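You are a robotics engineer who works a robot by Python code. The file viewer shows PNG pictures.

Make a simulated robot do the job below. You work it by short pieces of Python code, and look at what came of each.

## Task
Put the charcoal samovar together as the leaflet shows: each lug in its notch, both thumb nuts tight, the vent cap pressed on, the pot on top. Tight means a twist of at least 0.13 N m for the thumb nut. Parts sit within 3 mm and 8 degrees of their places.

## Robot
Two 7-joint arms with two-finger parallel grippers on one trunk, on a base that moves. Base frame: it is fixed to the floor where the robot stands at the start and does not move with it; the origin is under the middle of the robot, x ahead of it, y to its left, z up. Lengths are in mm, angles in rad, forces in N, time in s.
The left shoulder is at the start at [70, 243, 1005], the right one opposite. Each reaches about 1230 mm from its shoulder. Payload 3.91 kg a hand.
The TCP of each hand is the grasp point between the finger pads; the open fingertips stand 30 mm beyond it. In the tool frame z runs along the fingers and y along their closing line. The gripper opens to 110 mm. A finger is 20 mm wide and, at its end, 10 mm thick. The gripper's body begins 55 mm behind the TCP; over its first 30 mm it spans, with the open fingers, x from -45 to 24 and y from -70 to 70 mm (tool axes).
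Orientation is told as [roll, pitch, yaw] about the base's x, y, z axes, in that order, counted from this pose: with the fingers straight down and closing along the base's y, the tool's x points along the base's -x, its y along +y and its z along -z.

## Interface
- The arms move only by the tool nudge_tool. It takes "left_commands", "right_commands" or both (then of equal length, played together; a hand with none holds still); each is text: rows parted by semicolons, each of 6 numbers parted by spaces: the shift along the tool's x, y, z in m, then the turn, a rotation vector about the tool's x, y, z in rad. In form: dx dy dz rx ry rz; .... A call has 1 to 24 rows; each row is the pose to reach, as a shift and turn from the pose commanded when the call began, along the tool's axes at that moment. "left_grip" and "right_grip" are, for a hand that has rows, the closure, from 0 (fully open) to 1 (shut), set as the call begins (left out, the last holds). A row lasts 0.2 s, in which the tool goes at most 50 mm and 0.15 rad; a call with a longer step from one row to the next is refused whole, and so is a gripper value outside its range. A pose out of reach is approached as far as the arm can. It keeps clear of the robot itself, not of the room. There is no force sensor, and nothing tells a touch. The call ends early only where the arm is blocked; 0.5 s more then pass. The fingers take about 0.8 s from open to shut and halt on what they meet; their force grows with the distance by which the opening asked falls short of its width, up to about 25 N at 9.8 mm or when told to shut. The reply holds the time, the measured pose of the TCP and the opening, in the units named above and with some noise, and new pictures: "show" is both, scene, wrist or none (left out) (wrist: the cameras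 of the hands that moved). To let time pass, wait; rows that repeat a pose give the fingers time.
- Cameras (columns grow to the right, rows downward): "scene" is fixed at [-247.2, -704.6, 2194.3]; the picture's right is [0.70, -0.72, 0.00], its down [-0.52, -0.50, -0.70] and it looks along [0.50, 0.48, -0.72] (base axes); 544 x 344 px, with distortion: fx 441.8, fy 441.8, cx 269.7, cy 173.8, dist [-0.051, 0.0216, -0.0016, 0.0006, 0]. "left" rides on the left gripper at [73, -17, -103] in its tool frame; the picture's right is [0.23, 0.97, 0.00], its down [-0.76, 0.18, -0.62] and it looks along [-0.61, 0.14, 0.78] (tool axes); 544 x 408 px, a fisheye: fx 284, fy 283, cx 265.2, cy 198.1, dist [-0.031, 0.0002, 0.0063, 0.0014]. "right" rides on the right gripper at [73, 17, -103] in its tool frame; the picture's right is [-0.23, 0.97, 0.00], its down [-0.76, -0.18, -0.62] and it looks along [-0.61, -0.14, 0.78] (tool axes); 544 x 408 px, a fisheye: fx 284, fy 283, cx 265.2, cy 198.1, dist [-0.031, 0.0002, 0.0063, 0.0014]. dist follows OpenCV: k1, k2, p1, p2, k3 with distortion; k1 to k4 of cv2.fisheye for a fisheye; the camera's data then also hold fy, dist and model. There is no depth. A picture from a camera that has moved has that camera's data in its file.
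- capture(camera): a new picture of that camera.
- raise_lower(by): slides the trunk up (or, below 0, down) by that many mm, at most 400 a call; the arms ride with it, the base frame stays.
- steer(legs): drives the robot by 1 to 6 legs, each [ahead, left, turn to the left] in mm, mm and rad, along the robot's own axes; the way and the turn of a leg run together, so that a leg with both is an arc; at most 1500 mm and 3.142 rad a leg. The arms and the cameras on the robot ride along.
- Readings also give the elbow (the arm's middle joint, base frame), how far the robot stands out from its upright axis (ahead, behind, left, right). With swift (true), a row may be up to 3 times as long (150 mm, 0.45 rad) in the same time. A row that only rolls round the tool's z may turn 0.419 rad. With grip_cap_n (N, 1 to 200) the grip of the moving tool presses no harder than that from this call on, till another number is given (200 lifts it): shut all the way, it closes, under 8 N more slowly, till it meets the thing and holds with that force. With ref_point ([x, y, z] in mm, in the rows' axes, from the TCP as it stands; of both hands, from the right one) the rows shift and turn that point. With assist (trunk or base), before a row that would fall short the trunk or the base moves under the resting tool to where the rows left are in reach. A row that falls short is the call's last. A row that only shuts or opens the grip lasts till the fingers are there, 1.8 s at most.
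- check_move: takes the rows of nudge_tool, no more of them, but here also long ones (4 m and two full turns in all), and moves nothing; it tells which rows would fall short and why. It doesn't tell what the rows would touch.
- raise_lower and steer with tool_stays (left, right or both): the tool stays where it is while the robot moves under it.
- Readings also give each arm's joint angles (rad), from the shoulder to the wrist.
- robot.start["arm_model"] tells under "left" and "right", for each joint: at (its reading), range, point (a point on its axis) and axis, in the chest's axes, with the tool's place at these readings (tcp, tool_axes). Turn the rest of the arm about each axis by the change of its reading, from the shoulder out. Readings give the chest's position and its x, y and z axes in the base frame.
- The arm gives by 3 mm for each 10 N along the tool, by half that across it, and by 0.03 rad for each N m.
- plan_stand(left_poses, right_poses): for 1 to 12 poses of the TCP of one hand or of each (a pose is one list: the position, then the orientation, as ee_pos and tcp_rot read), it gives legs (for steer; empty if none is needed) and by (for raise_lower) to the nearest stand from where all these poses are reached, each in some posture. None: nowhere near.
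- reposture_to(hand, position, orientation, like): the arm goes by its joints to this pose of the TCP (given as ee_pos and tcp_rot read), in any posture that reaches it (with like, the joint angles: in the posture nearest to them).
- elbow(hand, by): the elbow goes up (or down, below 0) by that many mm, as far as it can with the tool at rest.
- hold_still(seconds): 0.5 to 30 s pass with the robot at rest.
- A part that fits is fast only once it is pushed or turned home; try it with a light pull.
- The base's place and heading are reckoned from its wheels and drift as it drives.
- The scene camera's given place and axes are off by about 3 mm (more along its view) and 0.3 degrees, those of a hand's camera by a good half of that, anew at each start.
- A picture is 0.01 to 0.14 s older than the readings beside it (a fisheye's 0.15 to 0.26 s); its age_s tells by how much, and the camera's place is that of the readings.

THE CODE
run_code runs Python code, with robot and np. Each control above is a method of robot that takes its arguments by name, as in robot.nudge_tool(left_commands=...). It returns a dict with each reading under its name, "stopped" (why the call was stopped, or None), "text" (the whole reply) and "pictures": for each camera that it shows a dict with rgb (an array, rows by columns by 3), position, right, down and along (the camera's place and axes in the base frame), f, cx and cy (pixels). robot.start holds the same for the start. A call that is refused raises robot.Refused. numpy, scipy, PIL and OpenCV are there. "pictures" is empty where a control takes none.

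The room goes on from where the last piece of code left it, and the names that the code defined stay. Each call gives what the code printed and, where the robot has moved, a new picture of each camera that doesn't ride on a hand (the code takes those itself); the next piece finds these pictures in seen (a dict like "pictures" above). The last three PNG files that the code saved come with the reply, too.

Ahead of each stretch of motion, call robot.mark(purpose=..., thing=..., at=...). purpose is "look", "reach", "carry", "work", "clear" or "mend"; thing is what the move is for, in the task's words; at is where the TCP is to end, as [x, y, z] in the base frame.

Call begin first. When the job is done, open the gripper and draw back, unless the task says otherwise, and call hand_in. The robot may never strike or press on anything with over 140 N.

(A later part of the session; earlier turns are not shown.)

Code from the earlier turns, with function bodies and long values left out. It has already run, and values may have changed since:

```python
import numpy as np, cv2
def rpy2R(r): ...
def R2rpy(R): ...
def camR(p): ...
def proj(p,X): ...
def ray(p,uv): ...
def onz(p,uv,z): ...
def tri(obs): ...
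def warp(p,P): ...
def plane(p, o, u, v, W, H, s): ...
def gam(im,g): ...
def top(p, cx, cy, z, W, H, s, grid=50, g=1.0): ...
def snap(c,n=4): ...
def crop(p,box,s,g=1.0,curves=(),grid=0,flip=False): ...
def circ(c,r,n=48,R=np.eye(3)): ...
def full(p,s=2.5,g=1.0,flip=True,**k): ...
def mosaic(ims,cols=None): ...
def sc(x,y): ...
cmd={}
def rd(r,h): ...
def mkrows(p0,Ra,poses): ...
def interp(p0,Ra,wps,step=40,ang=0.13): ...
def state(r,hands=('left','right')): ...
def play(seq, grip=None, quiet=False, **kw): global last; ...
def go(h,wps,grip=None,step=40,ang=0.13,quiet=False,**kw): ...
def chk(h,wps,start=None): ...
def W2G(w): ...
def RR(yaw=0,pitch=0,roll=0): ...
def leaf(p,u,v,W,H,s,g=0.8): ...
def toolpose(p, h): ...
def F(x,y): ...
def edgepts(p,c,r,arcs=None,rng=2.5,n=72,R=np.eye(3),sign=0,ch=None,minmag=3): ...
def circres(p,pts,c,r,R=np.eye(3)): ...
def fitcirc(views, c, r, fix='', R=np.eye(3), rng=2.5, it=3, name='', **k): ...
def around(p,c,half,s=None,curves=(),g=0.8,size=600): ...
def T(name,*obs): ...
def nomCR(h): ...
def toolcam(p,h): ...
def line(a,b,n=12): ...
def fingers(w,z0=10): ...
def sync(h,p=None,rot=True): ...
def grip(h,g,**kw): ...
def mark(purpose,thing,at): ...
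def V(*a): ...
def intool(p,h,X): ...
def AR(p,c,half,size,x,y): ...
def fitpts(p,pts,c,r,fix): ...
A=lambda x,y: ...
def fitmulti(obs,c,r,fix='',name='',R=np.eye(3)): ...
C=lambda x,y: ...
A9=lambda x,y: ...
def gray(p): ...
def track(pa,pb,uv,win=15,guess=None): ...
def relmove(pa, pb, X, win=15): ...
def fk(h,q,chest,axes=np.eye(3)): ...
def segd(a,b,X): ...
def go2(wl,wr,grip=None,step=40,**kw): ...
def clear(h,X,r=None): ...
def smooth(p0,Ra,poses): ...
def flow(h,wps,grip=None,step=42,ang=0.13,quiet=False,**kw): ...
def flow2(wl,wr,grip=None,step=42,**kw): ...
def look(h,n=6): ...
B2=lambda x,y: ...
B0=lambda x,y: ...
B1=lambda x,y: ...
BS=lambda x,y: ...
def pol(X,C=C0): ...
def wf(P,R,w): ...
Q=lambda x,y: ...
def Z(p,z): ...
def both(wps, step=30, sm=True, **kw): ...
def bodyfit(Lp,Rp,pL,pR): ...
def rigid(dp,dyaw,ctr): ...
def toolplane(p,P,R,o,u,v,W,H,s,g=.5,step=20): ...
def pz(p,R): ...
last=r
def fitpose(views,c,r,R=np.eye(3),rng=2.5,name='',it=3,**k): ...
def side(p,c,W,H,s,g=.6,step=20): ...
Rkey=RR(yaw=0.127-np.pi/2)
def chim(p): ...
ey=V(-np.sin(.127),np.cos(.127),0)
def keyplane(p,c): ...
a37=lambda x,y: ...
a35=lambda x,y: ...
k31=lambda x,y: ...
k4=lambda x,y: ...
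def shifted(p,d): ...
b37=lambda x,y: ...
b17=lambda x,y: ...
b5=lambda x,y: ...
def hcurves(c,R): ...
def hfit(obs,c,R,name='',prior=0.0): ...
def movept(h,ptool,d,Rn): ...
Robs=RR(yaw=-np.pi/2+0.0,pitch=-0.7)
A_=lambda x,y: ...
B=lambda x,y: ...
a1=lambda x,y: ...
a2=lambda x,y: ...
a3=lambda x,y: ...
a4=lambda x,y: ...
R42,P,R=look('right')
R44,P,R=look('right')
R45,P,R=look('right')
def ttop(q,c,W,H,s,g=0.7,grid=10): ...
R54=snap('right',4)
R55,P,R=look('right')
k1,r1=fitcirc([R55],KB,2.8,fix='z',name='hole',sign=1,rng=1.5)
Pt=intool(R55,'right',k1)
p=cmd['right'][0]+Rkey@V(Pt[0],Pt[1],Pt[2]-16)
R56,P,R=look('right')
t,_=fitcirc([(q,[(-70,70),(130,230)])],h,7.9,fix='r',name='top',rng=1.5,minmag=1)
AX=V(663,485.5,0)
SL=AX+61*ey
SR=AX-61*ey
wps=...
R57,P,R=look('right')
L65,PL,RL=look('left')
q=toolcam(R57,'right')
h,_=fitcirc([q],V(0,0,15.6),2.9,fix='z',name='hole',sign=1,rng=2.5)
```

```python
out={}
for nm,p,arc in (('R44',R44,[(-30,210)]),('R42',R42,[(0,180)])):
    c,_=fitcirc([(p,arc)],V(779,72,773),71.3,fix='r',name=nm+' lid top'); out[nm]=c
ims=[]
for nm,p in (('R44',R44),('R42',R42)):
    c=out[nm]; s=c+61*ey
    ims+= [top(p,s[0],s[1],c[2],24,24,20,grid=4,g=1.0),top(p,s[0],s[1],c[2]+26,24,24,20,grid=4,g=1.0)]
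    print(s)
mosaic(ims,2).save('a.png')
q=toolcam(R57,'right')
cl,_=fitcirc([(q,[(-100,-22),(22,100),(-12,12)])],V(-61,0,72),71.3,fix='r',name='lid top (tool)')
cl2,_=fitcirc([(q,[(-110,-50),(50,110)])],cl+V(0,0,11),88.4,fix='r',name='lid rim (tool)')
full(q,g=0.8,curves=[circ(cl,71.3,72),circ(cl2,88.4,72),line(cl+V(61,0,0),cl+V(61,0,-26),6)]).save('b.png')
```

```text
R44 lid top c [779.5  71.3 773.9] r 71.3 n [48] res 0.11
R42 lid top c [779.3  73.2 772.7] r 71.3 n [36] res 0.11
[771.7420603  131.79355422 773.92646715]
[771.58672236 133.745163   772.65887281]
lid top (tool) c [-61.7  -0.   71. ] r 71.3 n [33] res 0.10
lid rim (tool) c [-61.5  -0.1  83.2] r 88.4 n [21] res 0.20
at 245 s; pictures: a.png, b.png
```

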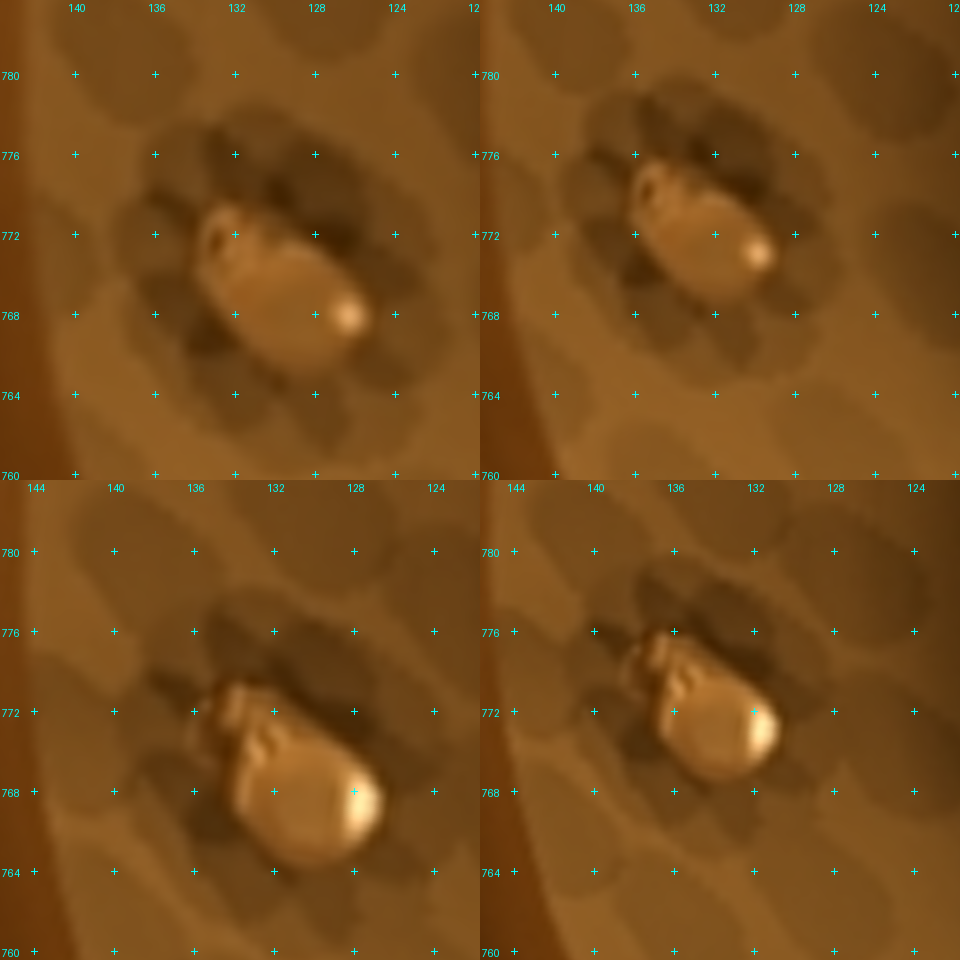

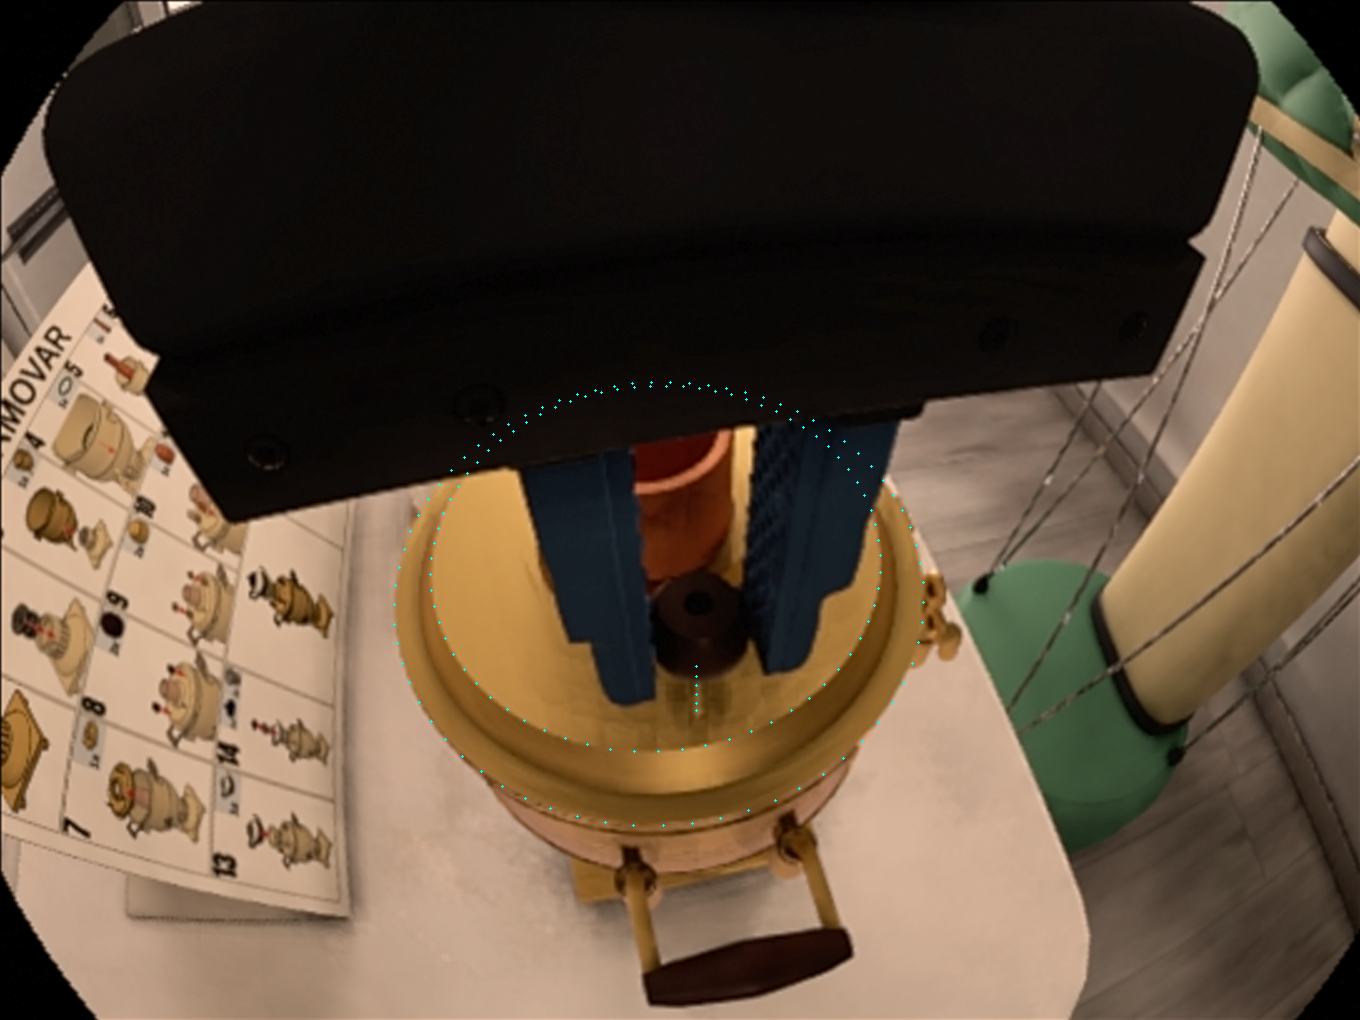

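```python
def lidL(L,c0=V(666,486,984)):
    c,_=fitcirc([(L,[(10,175),(-40,10)])],c0,71.3,fix='r',name='lid top L',rng=3); return c
cL=lidL(L65)
cRw=P+R@cl; print('lid by right',cRw)
L65s=dict(L65); L65s['position']=L65['position']+(cRw-cL)
hw=T('knob hole',(L65s,AR(L65,Z(SL,1015),40,900,467,207)),(R57,proj(toolcam(R57,'right'),h)))
print(intool(R57,'right',hw))
st=cRw+60.9*ey
cur=[circ(cRw,71.3,120),line(st,st+V(0,0,26),6),circ(hw,7.9,20),circ(hw-V(0,0,17),6,20)]
around(L65s,Z(SL,1015),40,size=900,g=0.7,curves=cur).save('c.png')
```

```text
lid top L c [665.7 481.1 983.4] r 71.3 n [41] res 0.10
lid by right [663.69761296 485.02261764 983.75098863]
knob hole [ 655.8  545.6 1037.9] [(-0.0, 0.0), (0.1, -0.0)]
[-0.60343785 -0.27885688 16.94378067]
at 245 s; pictures: c.png
```

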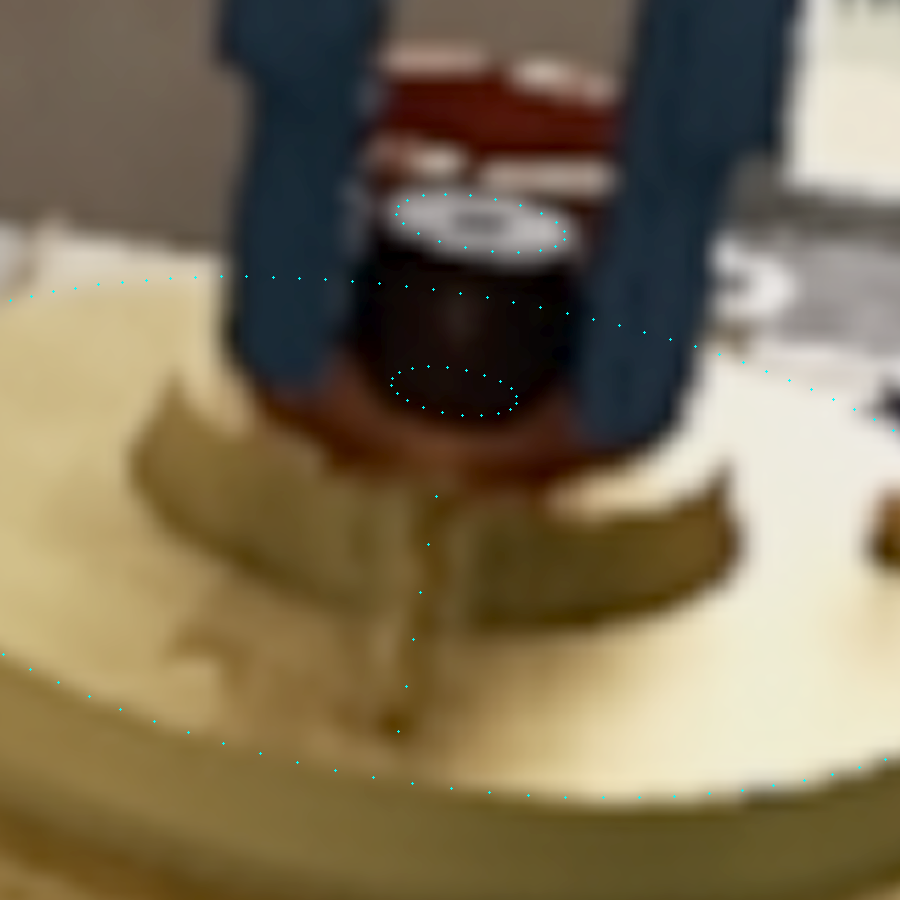

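```python
p=cmd['right'][0]+Rkey@V(-0.5,0.1,0)
go('right',[(Z(p,1051),Rkey,5),(Z(p,1042),Rkey,2.3)])
R58,P,R=look('right'); L66,PL,RL=look('left')
q=toolcam(R58,'right')
h2,_=fitcirc([q],V(0,0,15.6),2.9,fix='z',name='hole',sign=1,rng=2.5)
cl,_=fitcirc([(q,[(-100,-22),(22,100),(-12,12)])],V(-61,0,57),71.3,fix='r',name='lid top (tool)')
mosaic([around(q,V(0,0,35),45,size=750,g=0.7),around(L66,Z(SL,1015),40,size=750,g=0.7)]).save('a.png')
```

```text
right pos [ 655.7  546.9 1041.9] rpy [ 0.002 -0.002 -1.446] w 21.3 | dev [ 0.3  1.4 -0.1] [-0.002 -0.002 -0.002] | q [ 1.67 -0.06 -1.92  1.55 -1.47  1.22 -0.12] elb [ 607.   71. 1405.]
t 246.1 chest [12.4, 250.0, 1365.3] stopped None
hole c [-1.5  1.  15.6] r 1.0 n [10] res 0.01
lid top (tool) c [-61.7  -0.8  59. ] r 71.3 n [32] res 0.09
at 246 s; pictures: scene, a.png
```

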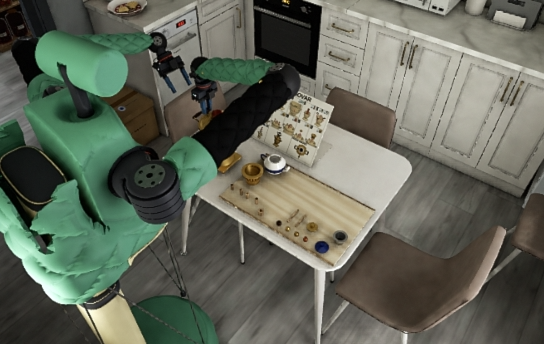

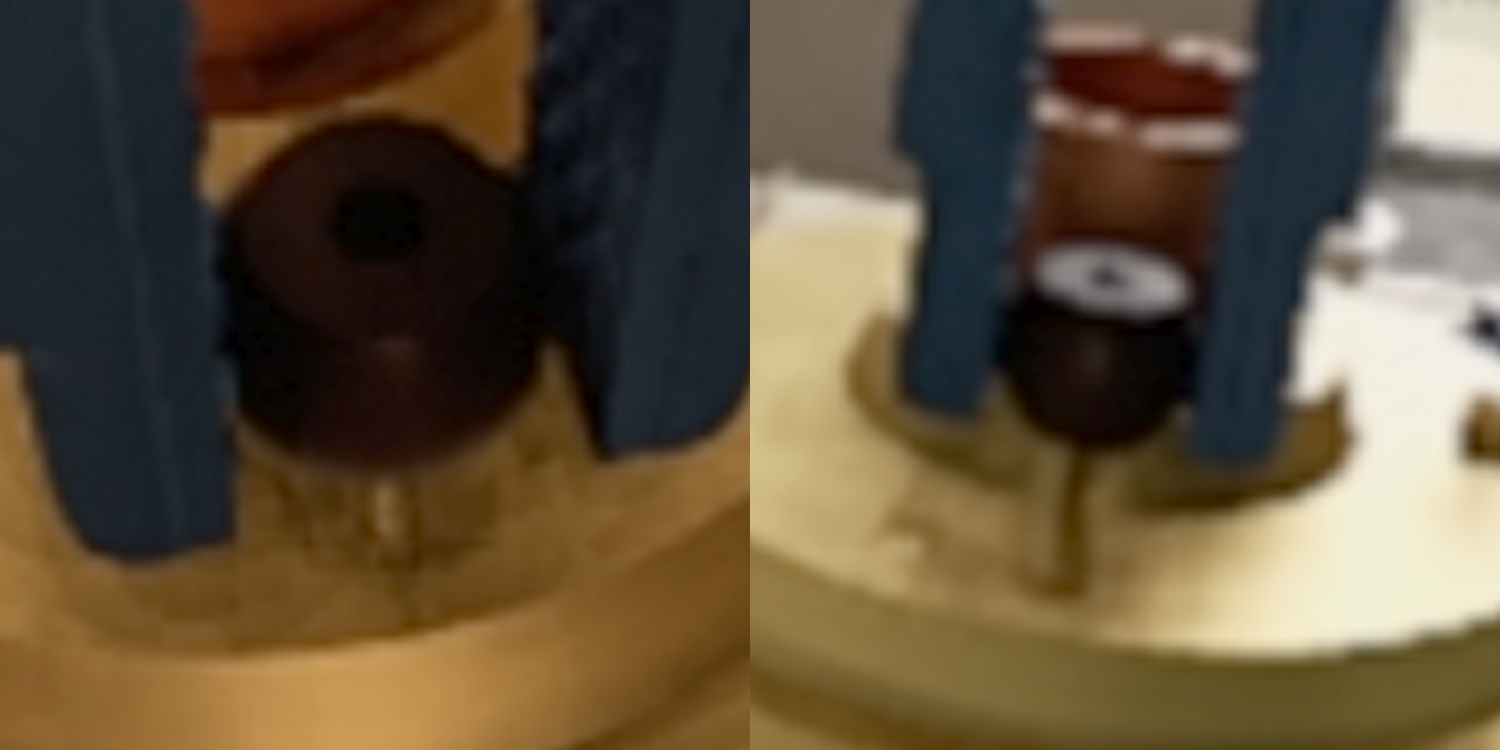

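```python
p=cmd['right'][0].copy()
go('right',[(Z(p,1036),Rkey,3)])
d=rd(last,'right')[0][2]-1036
if d<2:
    go('right',[(Z(p,1024),Rkey,6),(Z(p,1019.5),Rkey,2.3)])
robot.hold_still(seconds=0.5)
R59,P,R=look('right'); L67,PL,RL=look('left')
q=toolcam(R59,'right')
cl,_=fitcirc([(q,[(-100,-28),(28,100)])],V(-61.5,-0.5,P[2]-983.7),71.3,fix='r',name='lid top (tool)')
mosaic([around(q,V(0,0,25),45,size=750,g=0.7),around(L67,Z(SL,1005),40,size=750,g=0.7)]).save('a.png')
```

```text
right pos [ 655.8  546.9 1034.6] rpy [ 0.    -0.002 -1.446] w 21.3 | dev [ 0.4  1.4 -1.4] [-0.002 -0.    -0.002] | q [ 1.66 -0.06 -1.92  1.54 -1.48  1.21 -0.12] elb [ 610.   72. 1403.]
t 247.0 chest [12.5, 250.1, 1365.3] stopped None
right pos [ 656.9  546.1 1019.8] rpy [ 0.    -0.002 -1.446] w 21.3 | dev [1.5 0.6 0.3] [-0.002 -0.    -0.002] | q [ 1.65 -0.06 -1.94  1.53 -1.49  1.2  -0.12] elb [ 607.   71. 1392.]
t 248.0 chest [12.2, 249.9, 1365.4] stopped None
lid top (tool) c [-61.6  -0.6  35.2] r 71.3 n [25] res 0.10
at 249 s; pictures: scene, a.png
```

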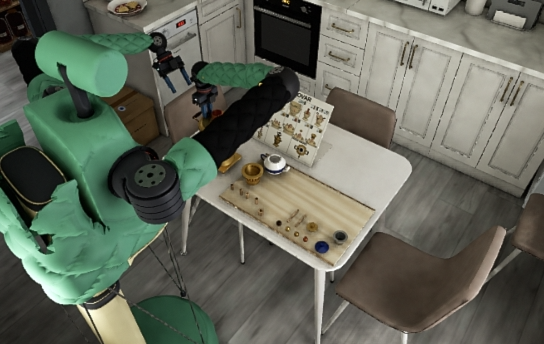

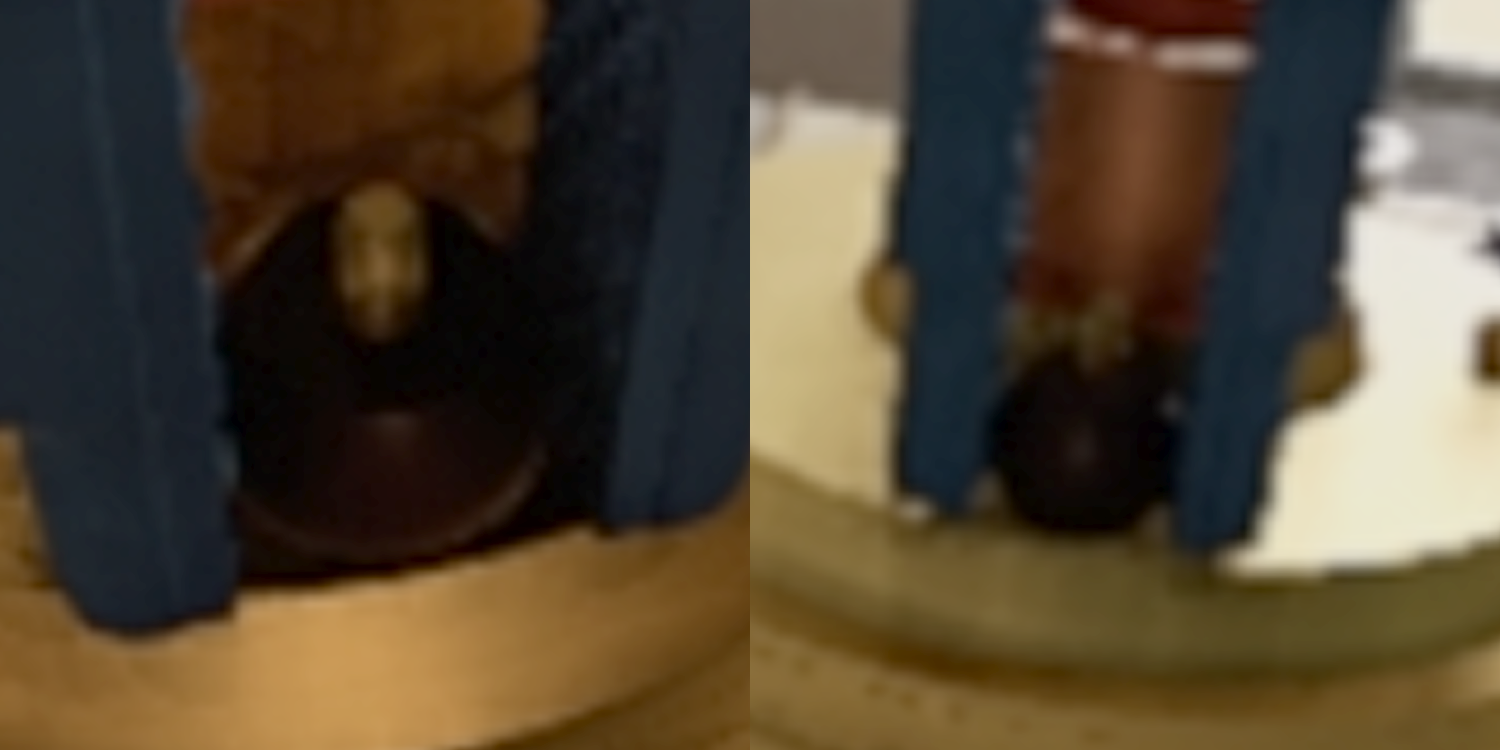

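```python
ims=[top(p,585,-20,760,200,120,5,grid=20) for p in (R54,R45,R44) ]
mosaic([ims[0],ims[2]],1).save('a.png')
for nm in ['R13','R14','R15','R16','R38','R39','L13','L14','R17','R18','R12']:
    if nm in globals():
        p=globals()[nm]; print(nm,np.round(p['position']),np.round(proj(p,V(576,-5,768))))
```

```text
R13 [569.  11. 954.] [242.  24.]
R14 [583.  11. 900.] [234.  26.]
R15 [584.  11. 900.] [235.  25.]
R16 [583.  12. 958.] [245.  30.]
R38 [785. 144. 954.] [ 82. 214.]
R39 [788. 148. 910.] [ 64. 248.]
L13 [569.  47. 952.] [182.  -2.]
L14 [568.  46. 898.] [153.   0.]
R17 [ 602.  497. 1122.] [ -0. 102.]
R18 [ 600.  496. 1005.] [-47. 128.]
R12 [ 598.  414. 1136.] [19. 75.]
at 249 s; pictures: a.png
```

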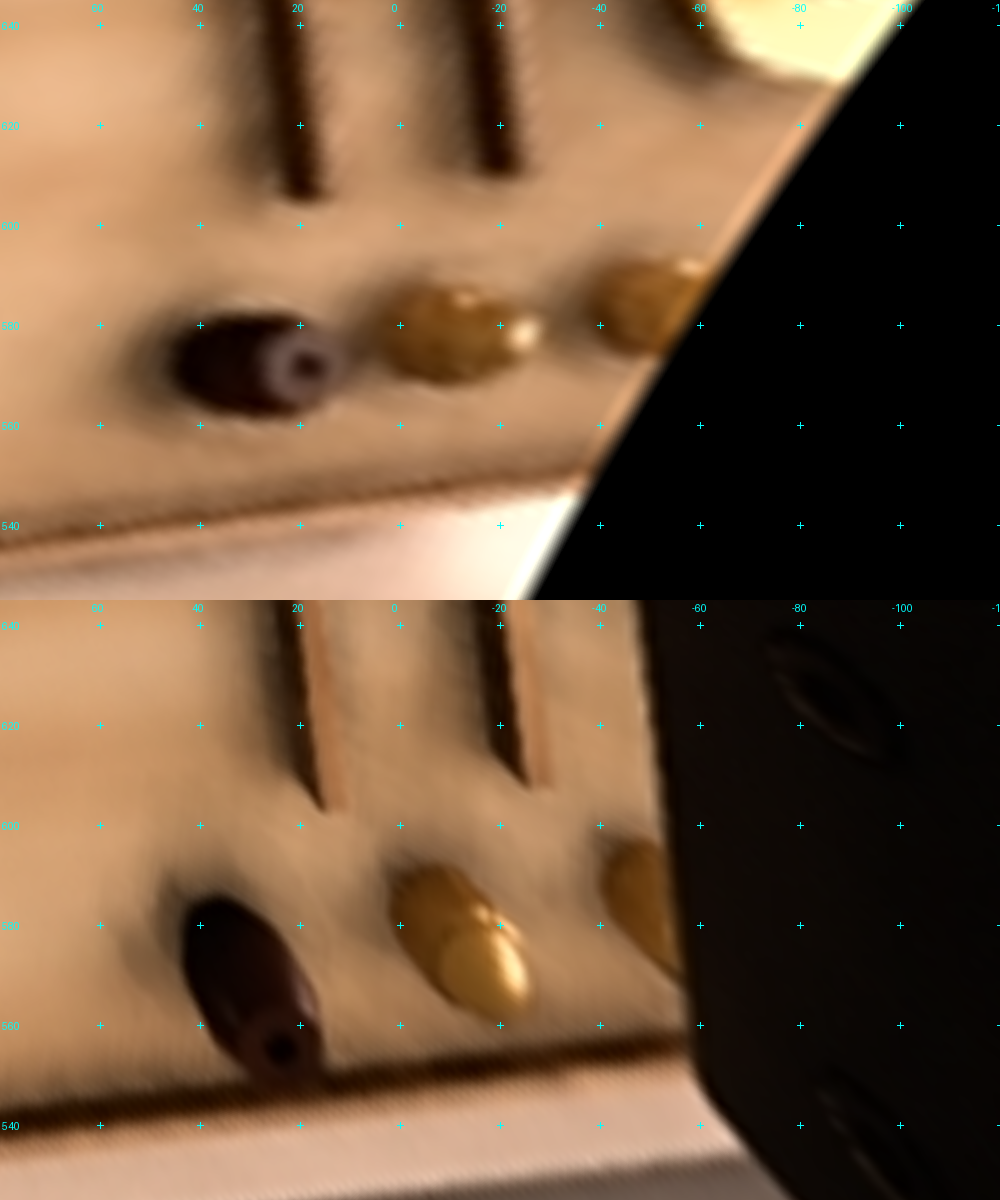

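```python
p=cmd['right'][0].copy()
mark('clear','knob',Z(p,1080))
play({'right':[(Z(p,1018.7),Rkey)]*2},{'right':W2G(32)},quiet=True)
go('right',[(Z(p,1056),Rkey,20)],quiet=True)
R60=snap('right',4); L68=snap('left',4)
mark('reach','knob',[573,32,790])
flow('right',[(V(654,538,1088),Rkey),(V(640,400,1085),Rkey,46),(V(600,180,990),Rkey,46),(V(575,45,880),Rkey,46),(V(573,32,830),Rkey,26)])
robot.hold_still(seconds=0.5)
R61,P,R=look('right')
k1,r1=fitcirc([R61],onz(R61,proj(R61,V(573,32,773.4)),773.4),2.9,fix='z',name='hole',sign=1,rng=5)
full(R61,g=0.8,curves=[circ(k1,2.9,12)]).save('a.png')
mosaic([around(R60,Z(SL,1000),45,size=750,g=0.7),around(L68,Z(SL,1005),40,size=750,g=0.7)]).save('b.png')
print(intool(R61,'right',k1))
```

```text
right pos [574.4  33.  828.7] rpy [-0.002 -0.002 -1.446] w 32.0 | dev [ 1.4  1.  -1.3] [-0.002  0.002 -0.002] | q [ 1.46  0.82 -2.18  2.06 -2.02  1.01 -0.3 ] elb [ 460. -370. 1300.]
t 254.6 chest [10.9, 245.0, 1363.5] stopped None
hole c [573.8  33.5 773.4] r 2.9 n [72] res 0.09
[ 1.23784008 -1.65139547 55.09081345]
at 255 s; pictures: scene, a.png, b.png
```

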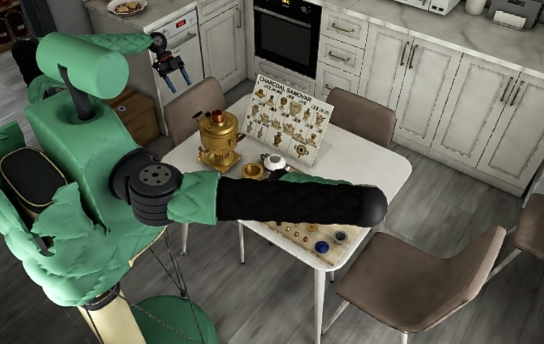

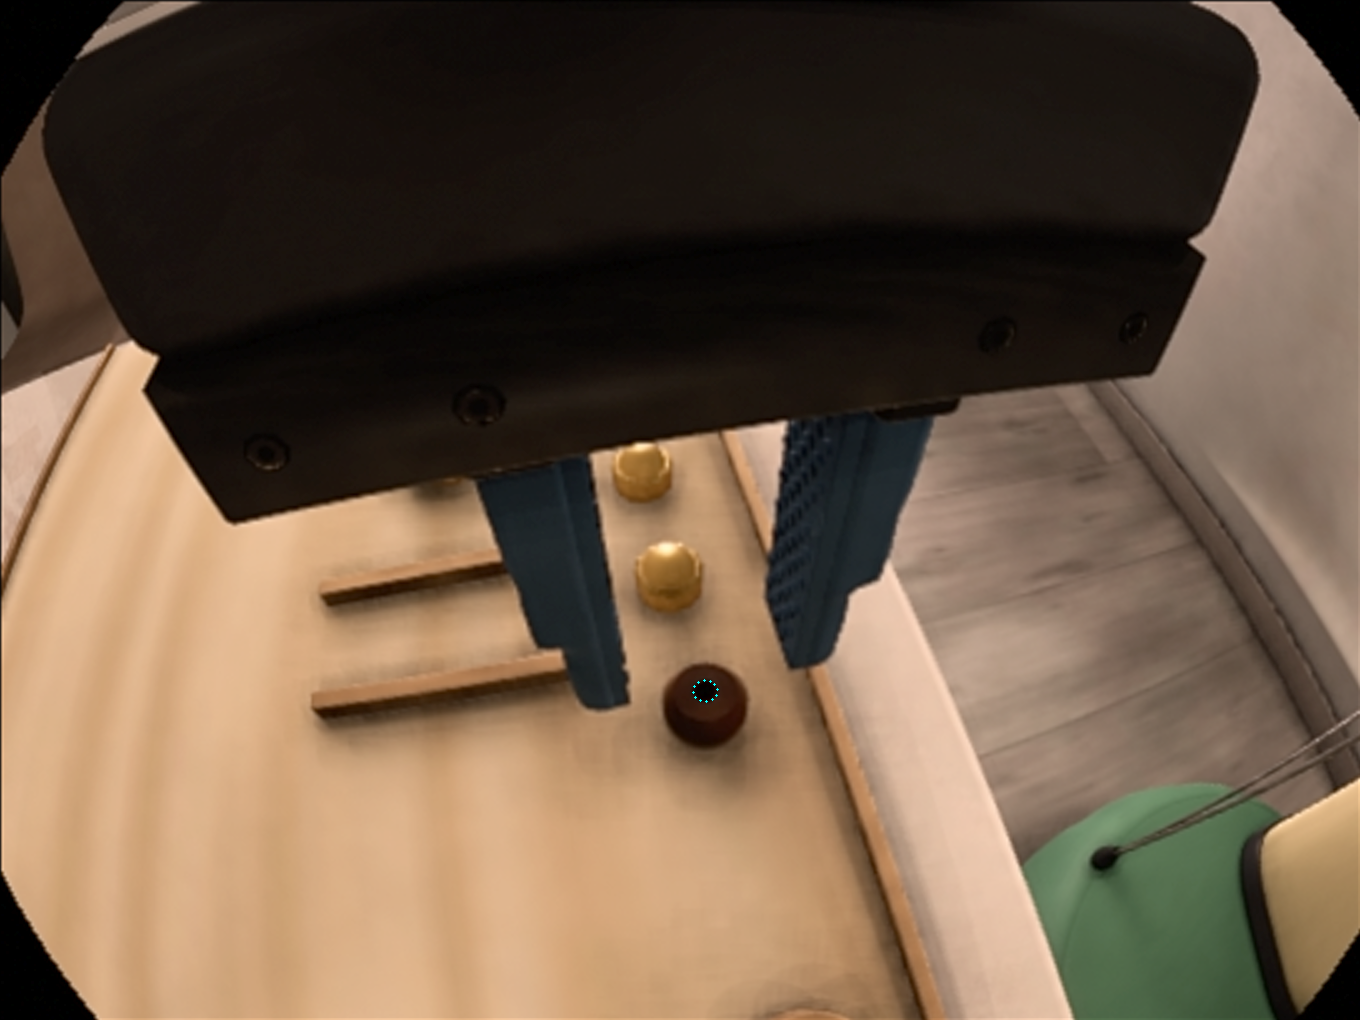

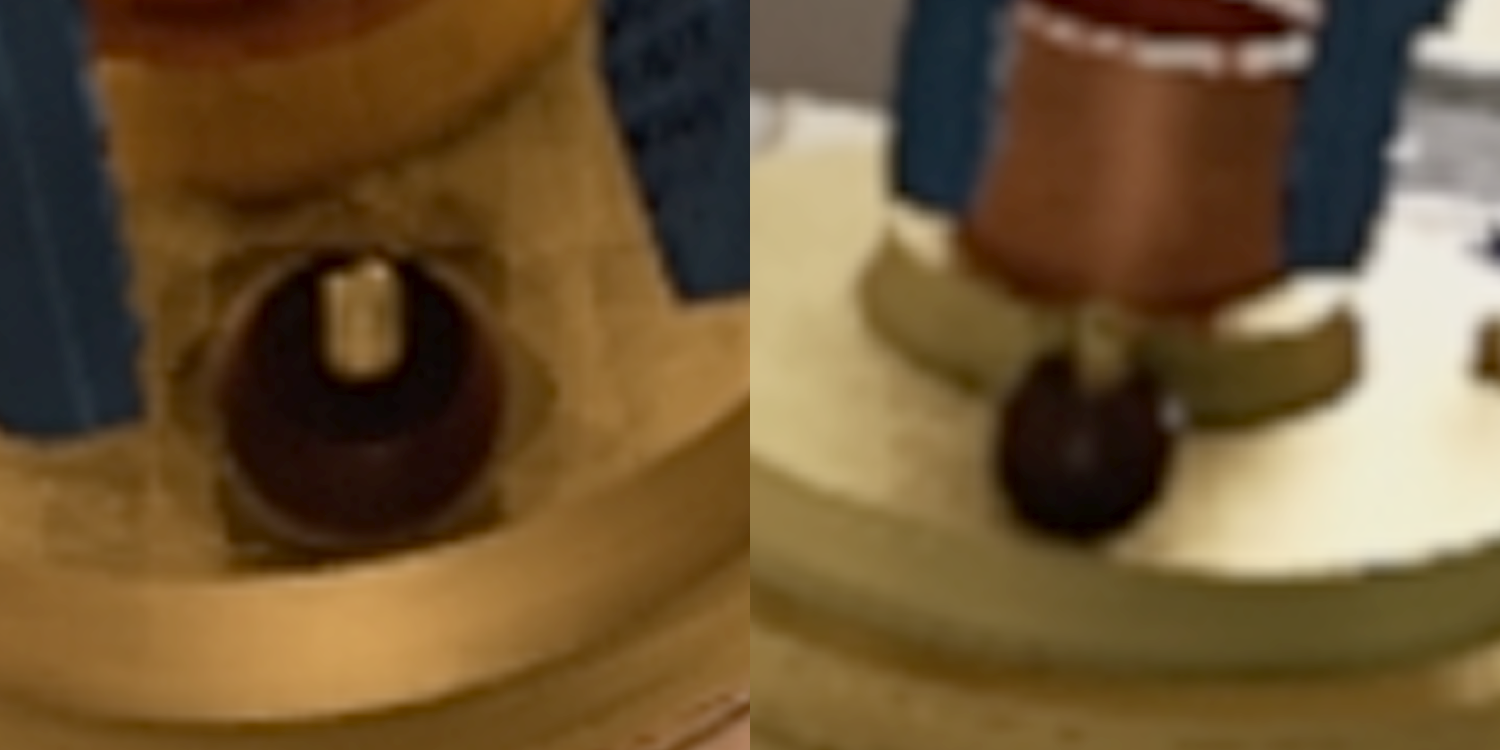

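```python
Pt=intool(R61,'right',k1)
p=cmd['right'][0]+Rkey@V(Pt[0],Pt[1],Pt[2]-16)
mark('reach','knob',p)
go('right',[(p+V(0,0,16),Rkey,14),(p,Rkey,8)],grip=W2G(30),quiet=True)
grip('right',1,grip_cap_n=20)
R62,P,R=look('right')
q=toolcam(R62,'right')
h,_=fitcirc([q],V(0,0,16.3),2.9,fix='z',name='hole',sign=1,rng=2.5)
t,_=fitcirc([(q,[(-70,70),(130,230)])],h,7.9,fix='r',name='top',rng=1.5,minmag=1)
full(R62,g=0.7).save('a.png')
mosaic([around(R61,V(579,-5,765),22,size=600,g=0.9),around(R62,V(579,-5,765),22,size=600,g=0.9),side(R42,V(579,-5,765),30,30,20,g=0.9,step=5)]).save('b.png')
```

```text
right pos [570.5  33.5 791.9] rpy [ 0.003  0.    -1.443] w 21.0 | dev [-0.7  0.5  1. ] [ 0.    -0.003  0.001] | q [ 1.4   0.8  -2.18  2.01 -2.07  0.98 -0.28] elb [ 464. -364. 1276.]
t 257.2 chest [10.9, 245.1, 1363.6] stopped None
hole c [-0.   0.  16.3] r 2.9 n [72] res 0.10
top c [ 0.3  0.  15.9] r 7.9 n [48] res 0.11
at 257 s; pictures: scene, a.png, b.png
```

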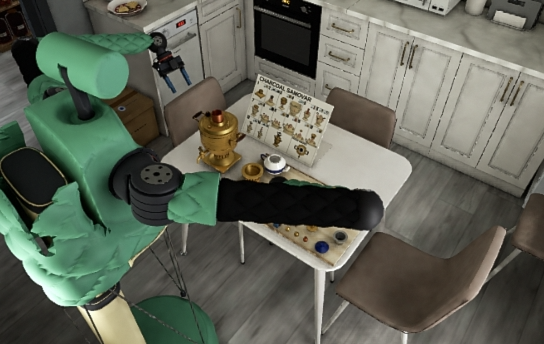

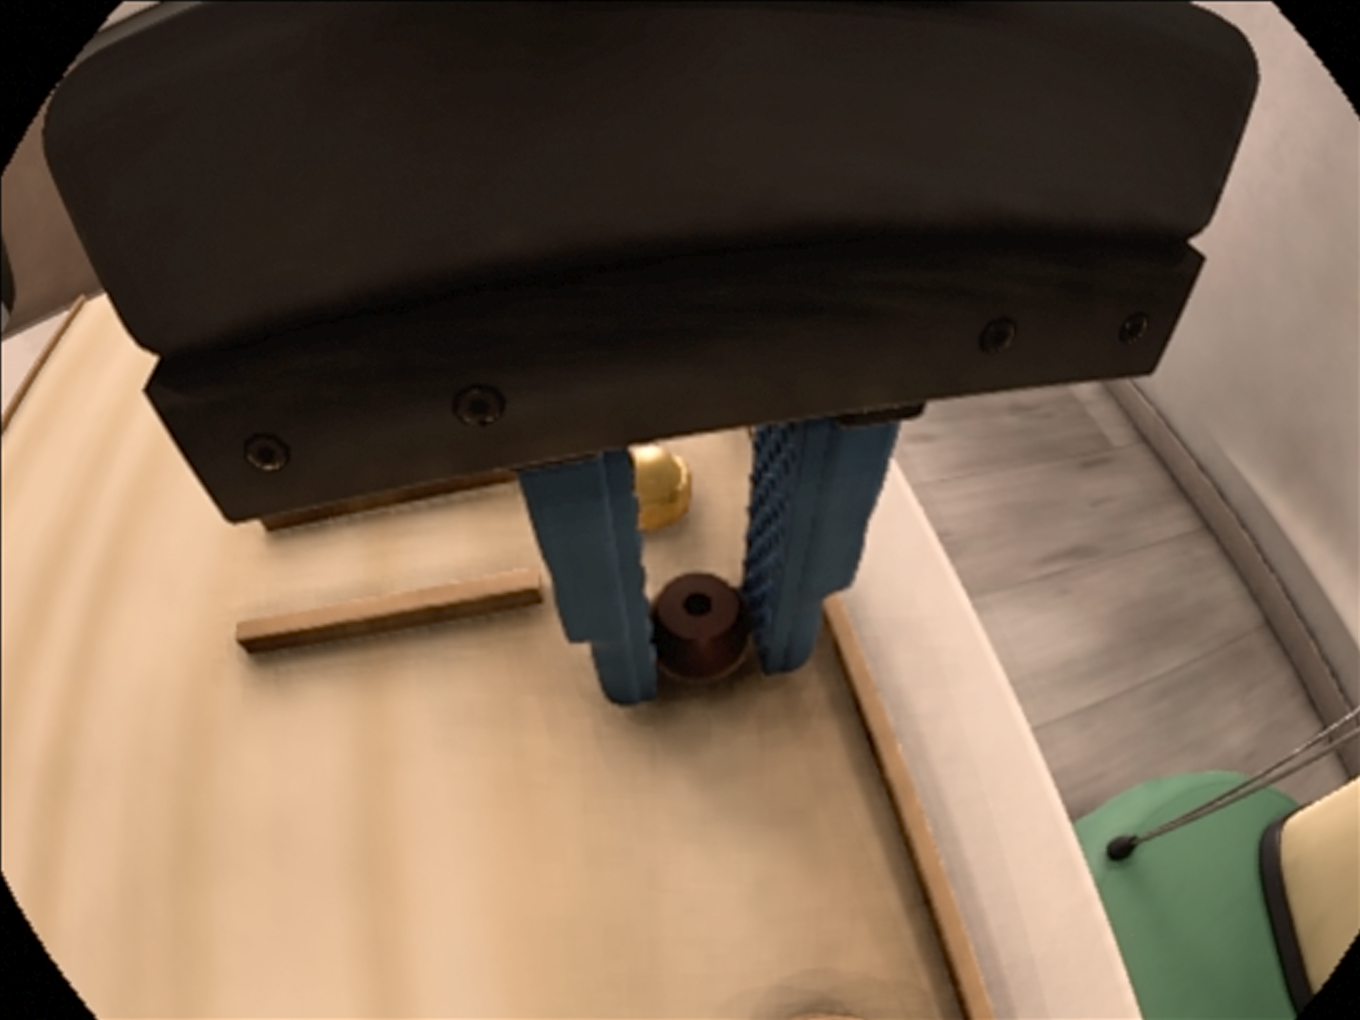

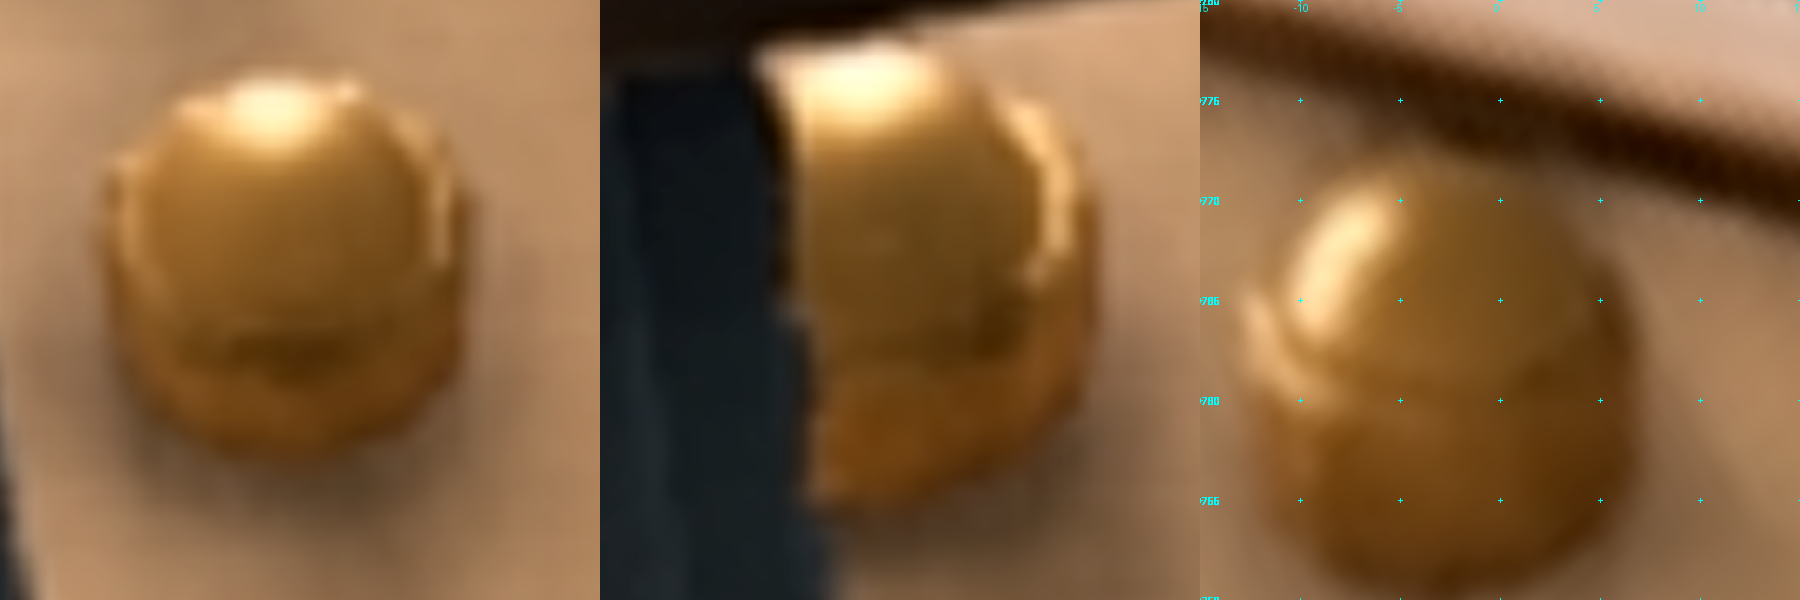

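```python
SR=V(670.8,424.5,0); SL=V(655.4,545.5,0)
mark('carry','knob',Z(SR,1019))
flow('right',[(V(573,38,865),Rkey,38),(V(605,180,990),Rkey,46),(V(658,365,1066),Rkey,44),(Z(SR,1064),Rkey,30),(Z(SR,1054),Rkey,10)])
robot.hold_still(seconds=0.5)
R63,P,R=look('right'); L69,PL,RL=look('left')
q=toolcam(R63,'right')
h,_=fitcirc([q],V(0,0,16.3),2.9,fix='z',name='hole',sign=1,rng=2.5)
full(R63,g=0.8).save('a.png')
around(q,V(0,0,45),45,size=900,g=0.8).save('b.png')
```

```text
right pos [ 671.   424.  1053.4] rpy [ 0.003  0.    -1.443] w 21.0 | dev [ 0.2 -0.5 -0.6] [ 0.    -0.003  0.001] | q [ 1.63  0.18 -1.86  1.74 -1.57  1.28 -0.15] elb [ 610.  -64. 1390.]
t 261.6 chest [13.0, 249.3, 1367.4] stopped None
hole c [-0.  -0.  16.3] r 2.8 n [37] res 0.09
at 262 s; pictures: scene, a.png, b.png
```

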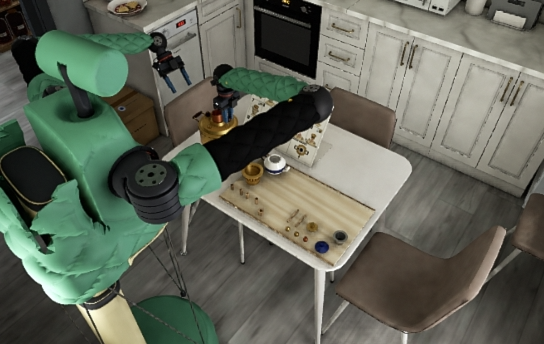

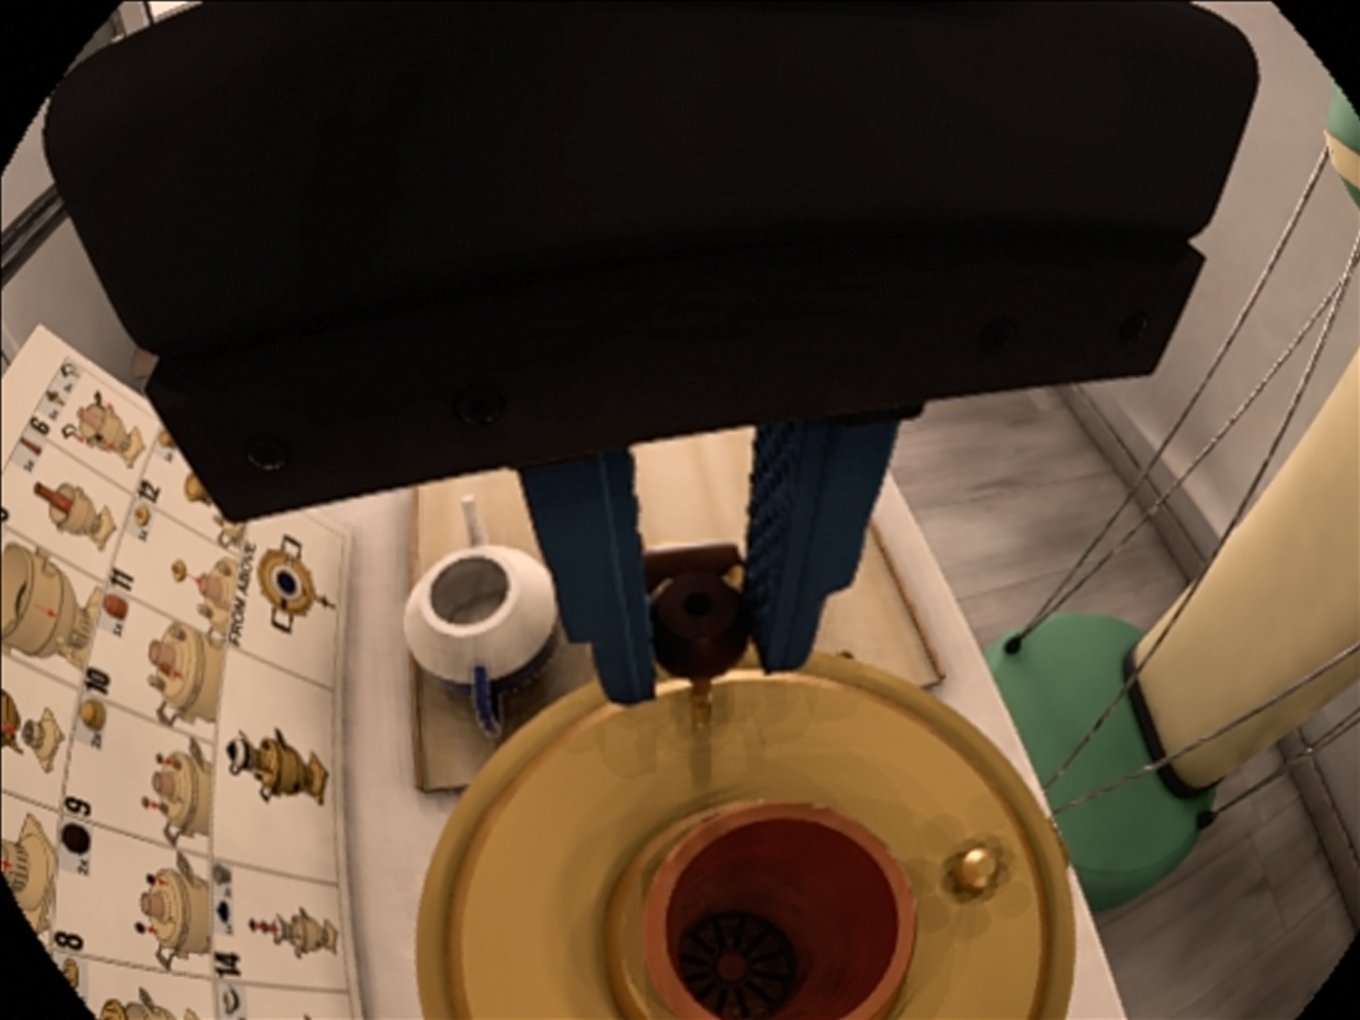

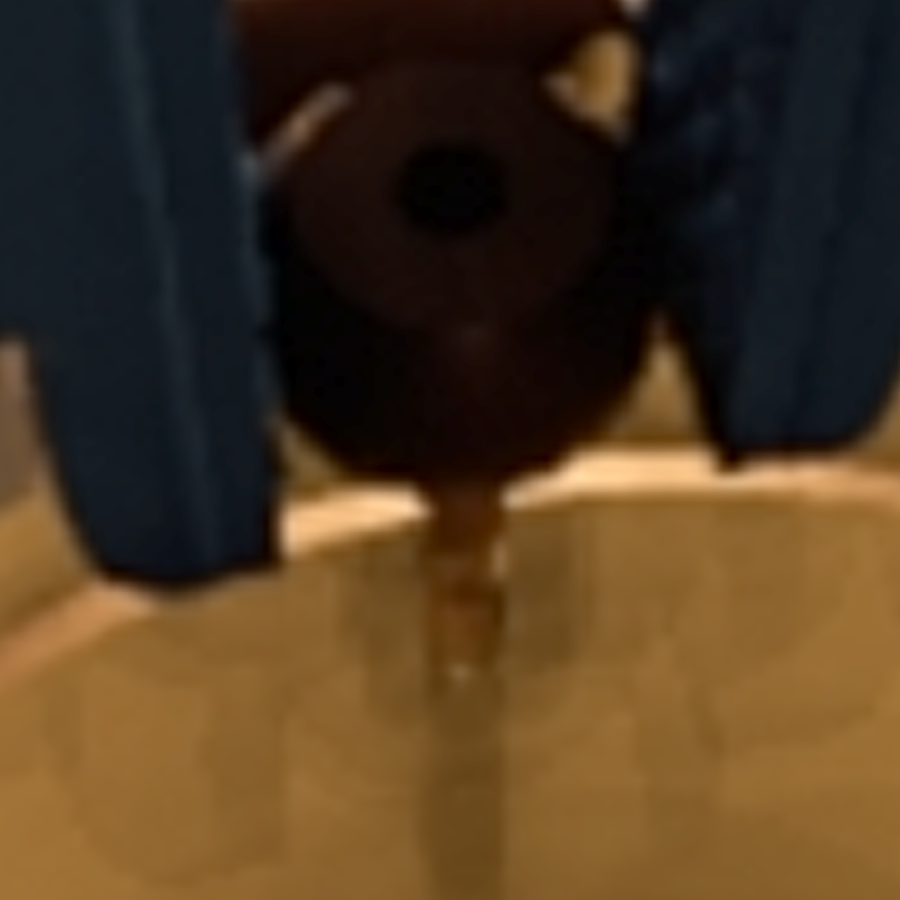

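```python
cl,_=fitcirc([(q,[(80,160),(200,280),(170,190)])],V(61,-1,70),71.3,fix='r',name='lid top (tool)')
cl2,_=fitcirc([(q,[(80,150),(210,280)])],cl+V(0,0,12),88.4,fix='r',name='lid rim (tool)')
ct,_=fitcirc([(q,[(60,300)])],cl+V(0,0,-49),19.8,fix='r',name='chimney (tool)')
s=cl-V(60.9,0,0)
around(q,V(0,0,60),25,size=900,g=0.8,curves=[line(s+V(0,2.8,0),s+V(0,2.8,-26),8),line(s-V(0,2.8,0),s+V(0,-2.8,-26),8),circ(s,2.8,12),circ(cl,71.3,200)]).save('b.png')
```

```text
lid top (tool) c [61.1 -0.4 70. ] r 71.3 n [30] res 0.54
lid rim (tool) c [63.4 -0.5 81.7] r 88.4 n [28] res 0.09
chimney (tool) c [61.5 -0.2 19.7] r 19.8 n [28] res 0.40
at 262 s; pictures: b.png
```

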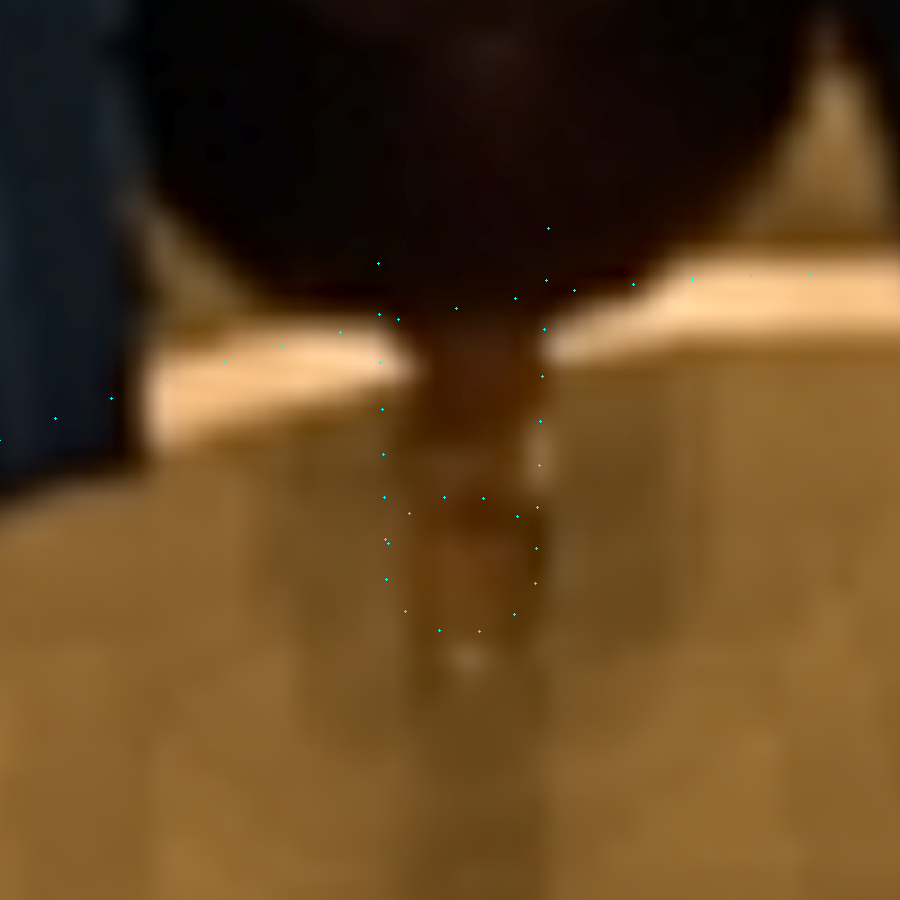

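```python
cl,_=fitcirc([(q,[(80,160),(200,280),(170,190)])],V(63.4,-0.5,69.5),71.3,fix='r',name='lid top (tool)',rng=1.2)
ct,_=fitcirc([(q,[(60,300)])],cl+V(0,0,-49),19.8,fix='r',name='chimney (tool)',rng=1.5)
s=cl-V(60.9,0.4,0)
around(q,V(0,0,60),25,size=700,g=0.8,curves=[line(s+V(0,2.8,0),s+V(0,2.8,-26),8),line(s-V(0,2.8,0),s+V(0,-2.8,-26),8),circ(s,2.8,12),circ(cl,71.3,200)]).save('b.png')
full(q,g=0.8,curves=[circ(cl,71.3,72),circ(cl2,88.4,72),circ(ct,19.8)]).save('a.png')
```

```text
lid top (tool) c [63.6 -0.4 69.3] r 71.3 n [35] res 0.10
chimney (tool) c [64.5  0.2 19.6] r 19.8 n [48] res 0.09
at 262 s; pictures: b.png, a.png
```

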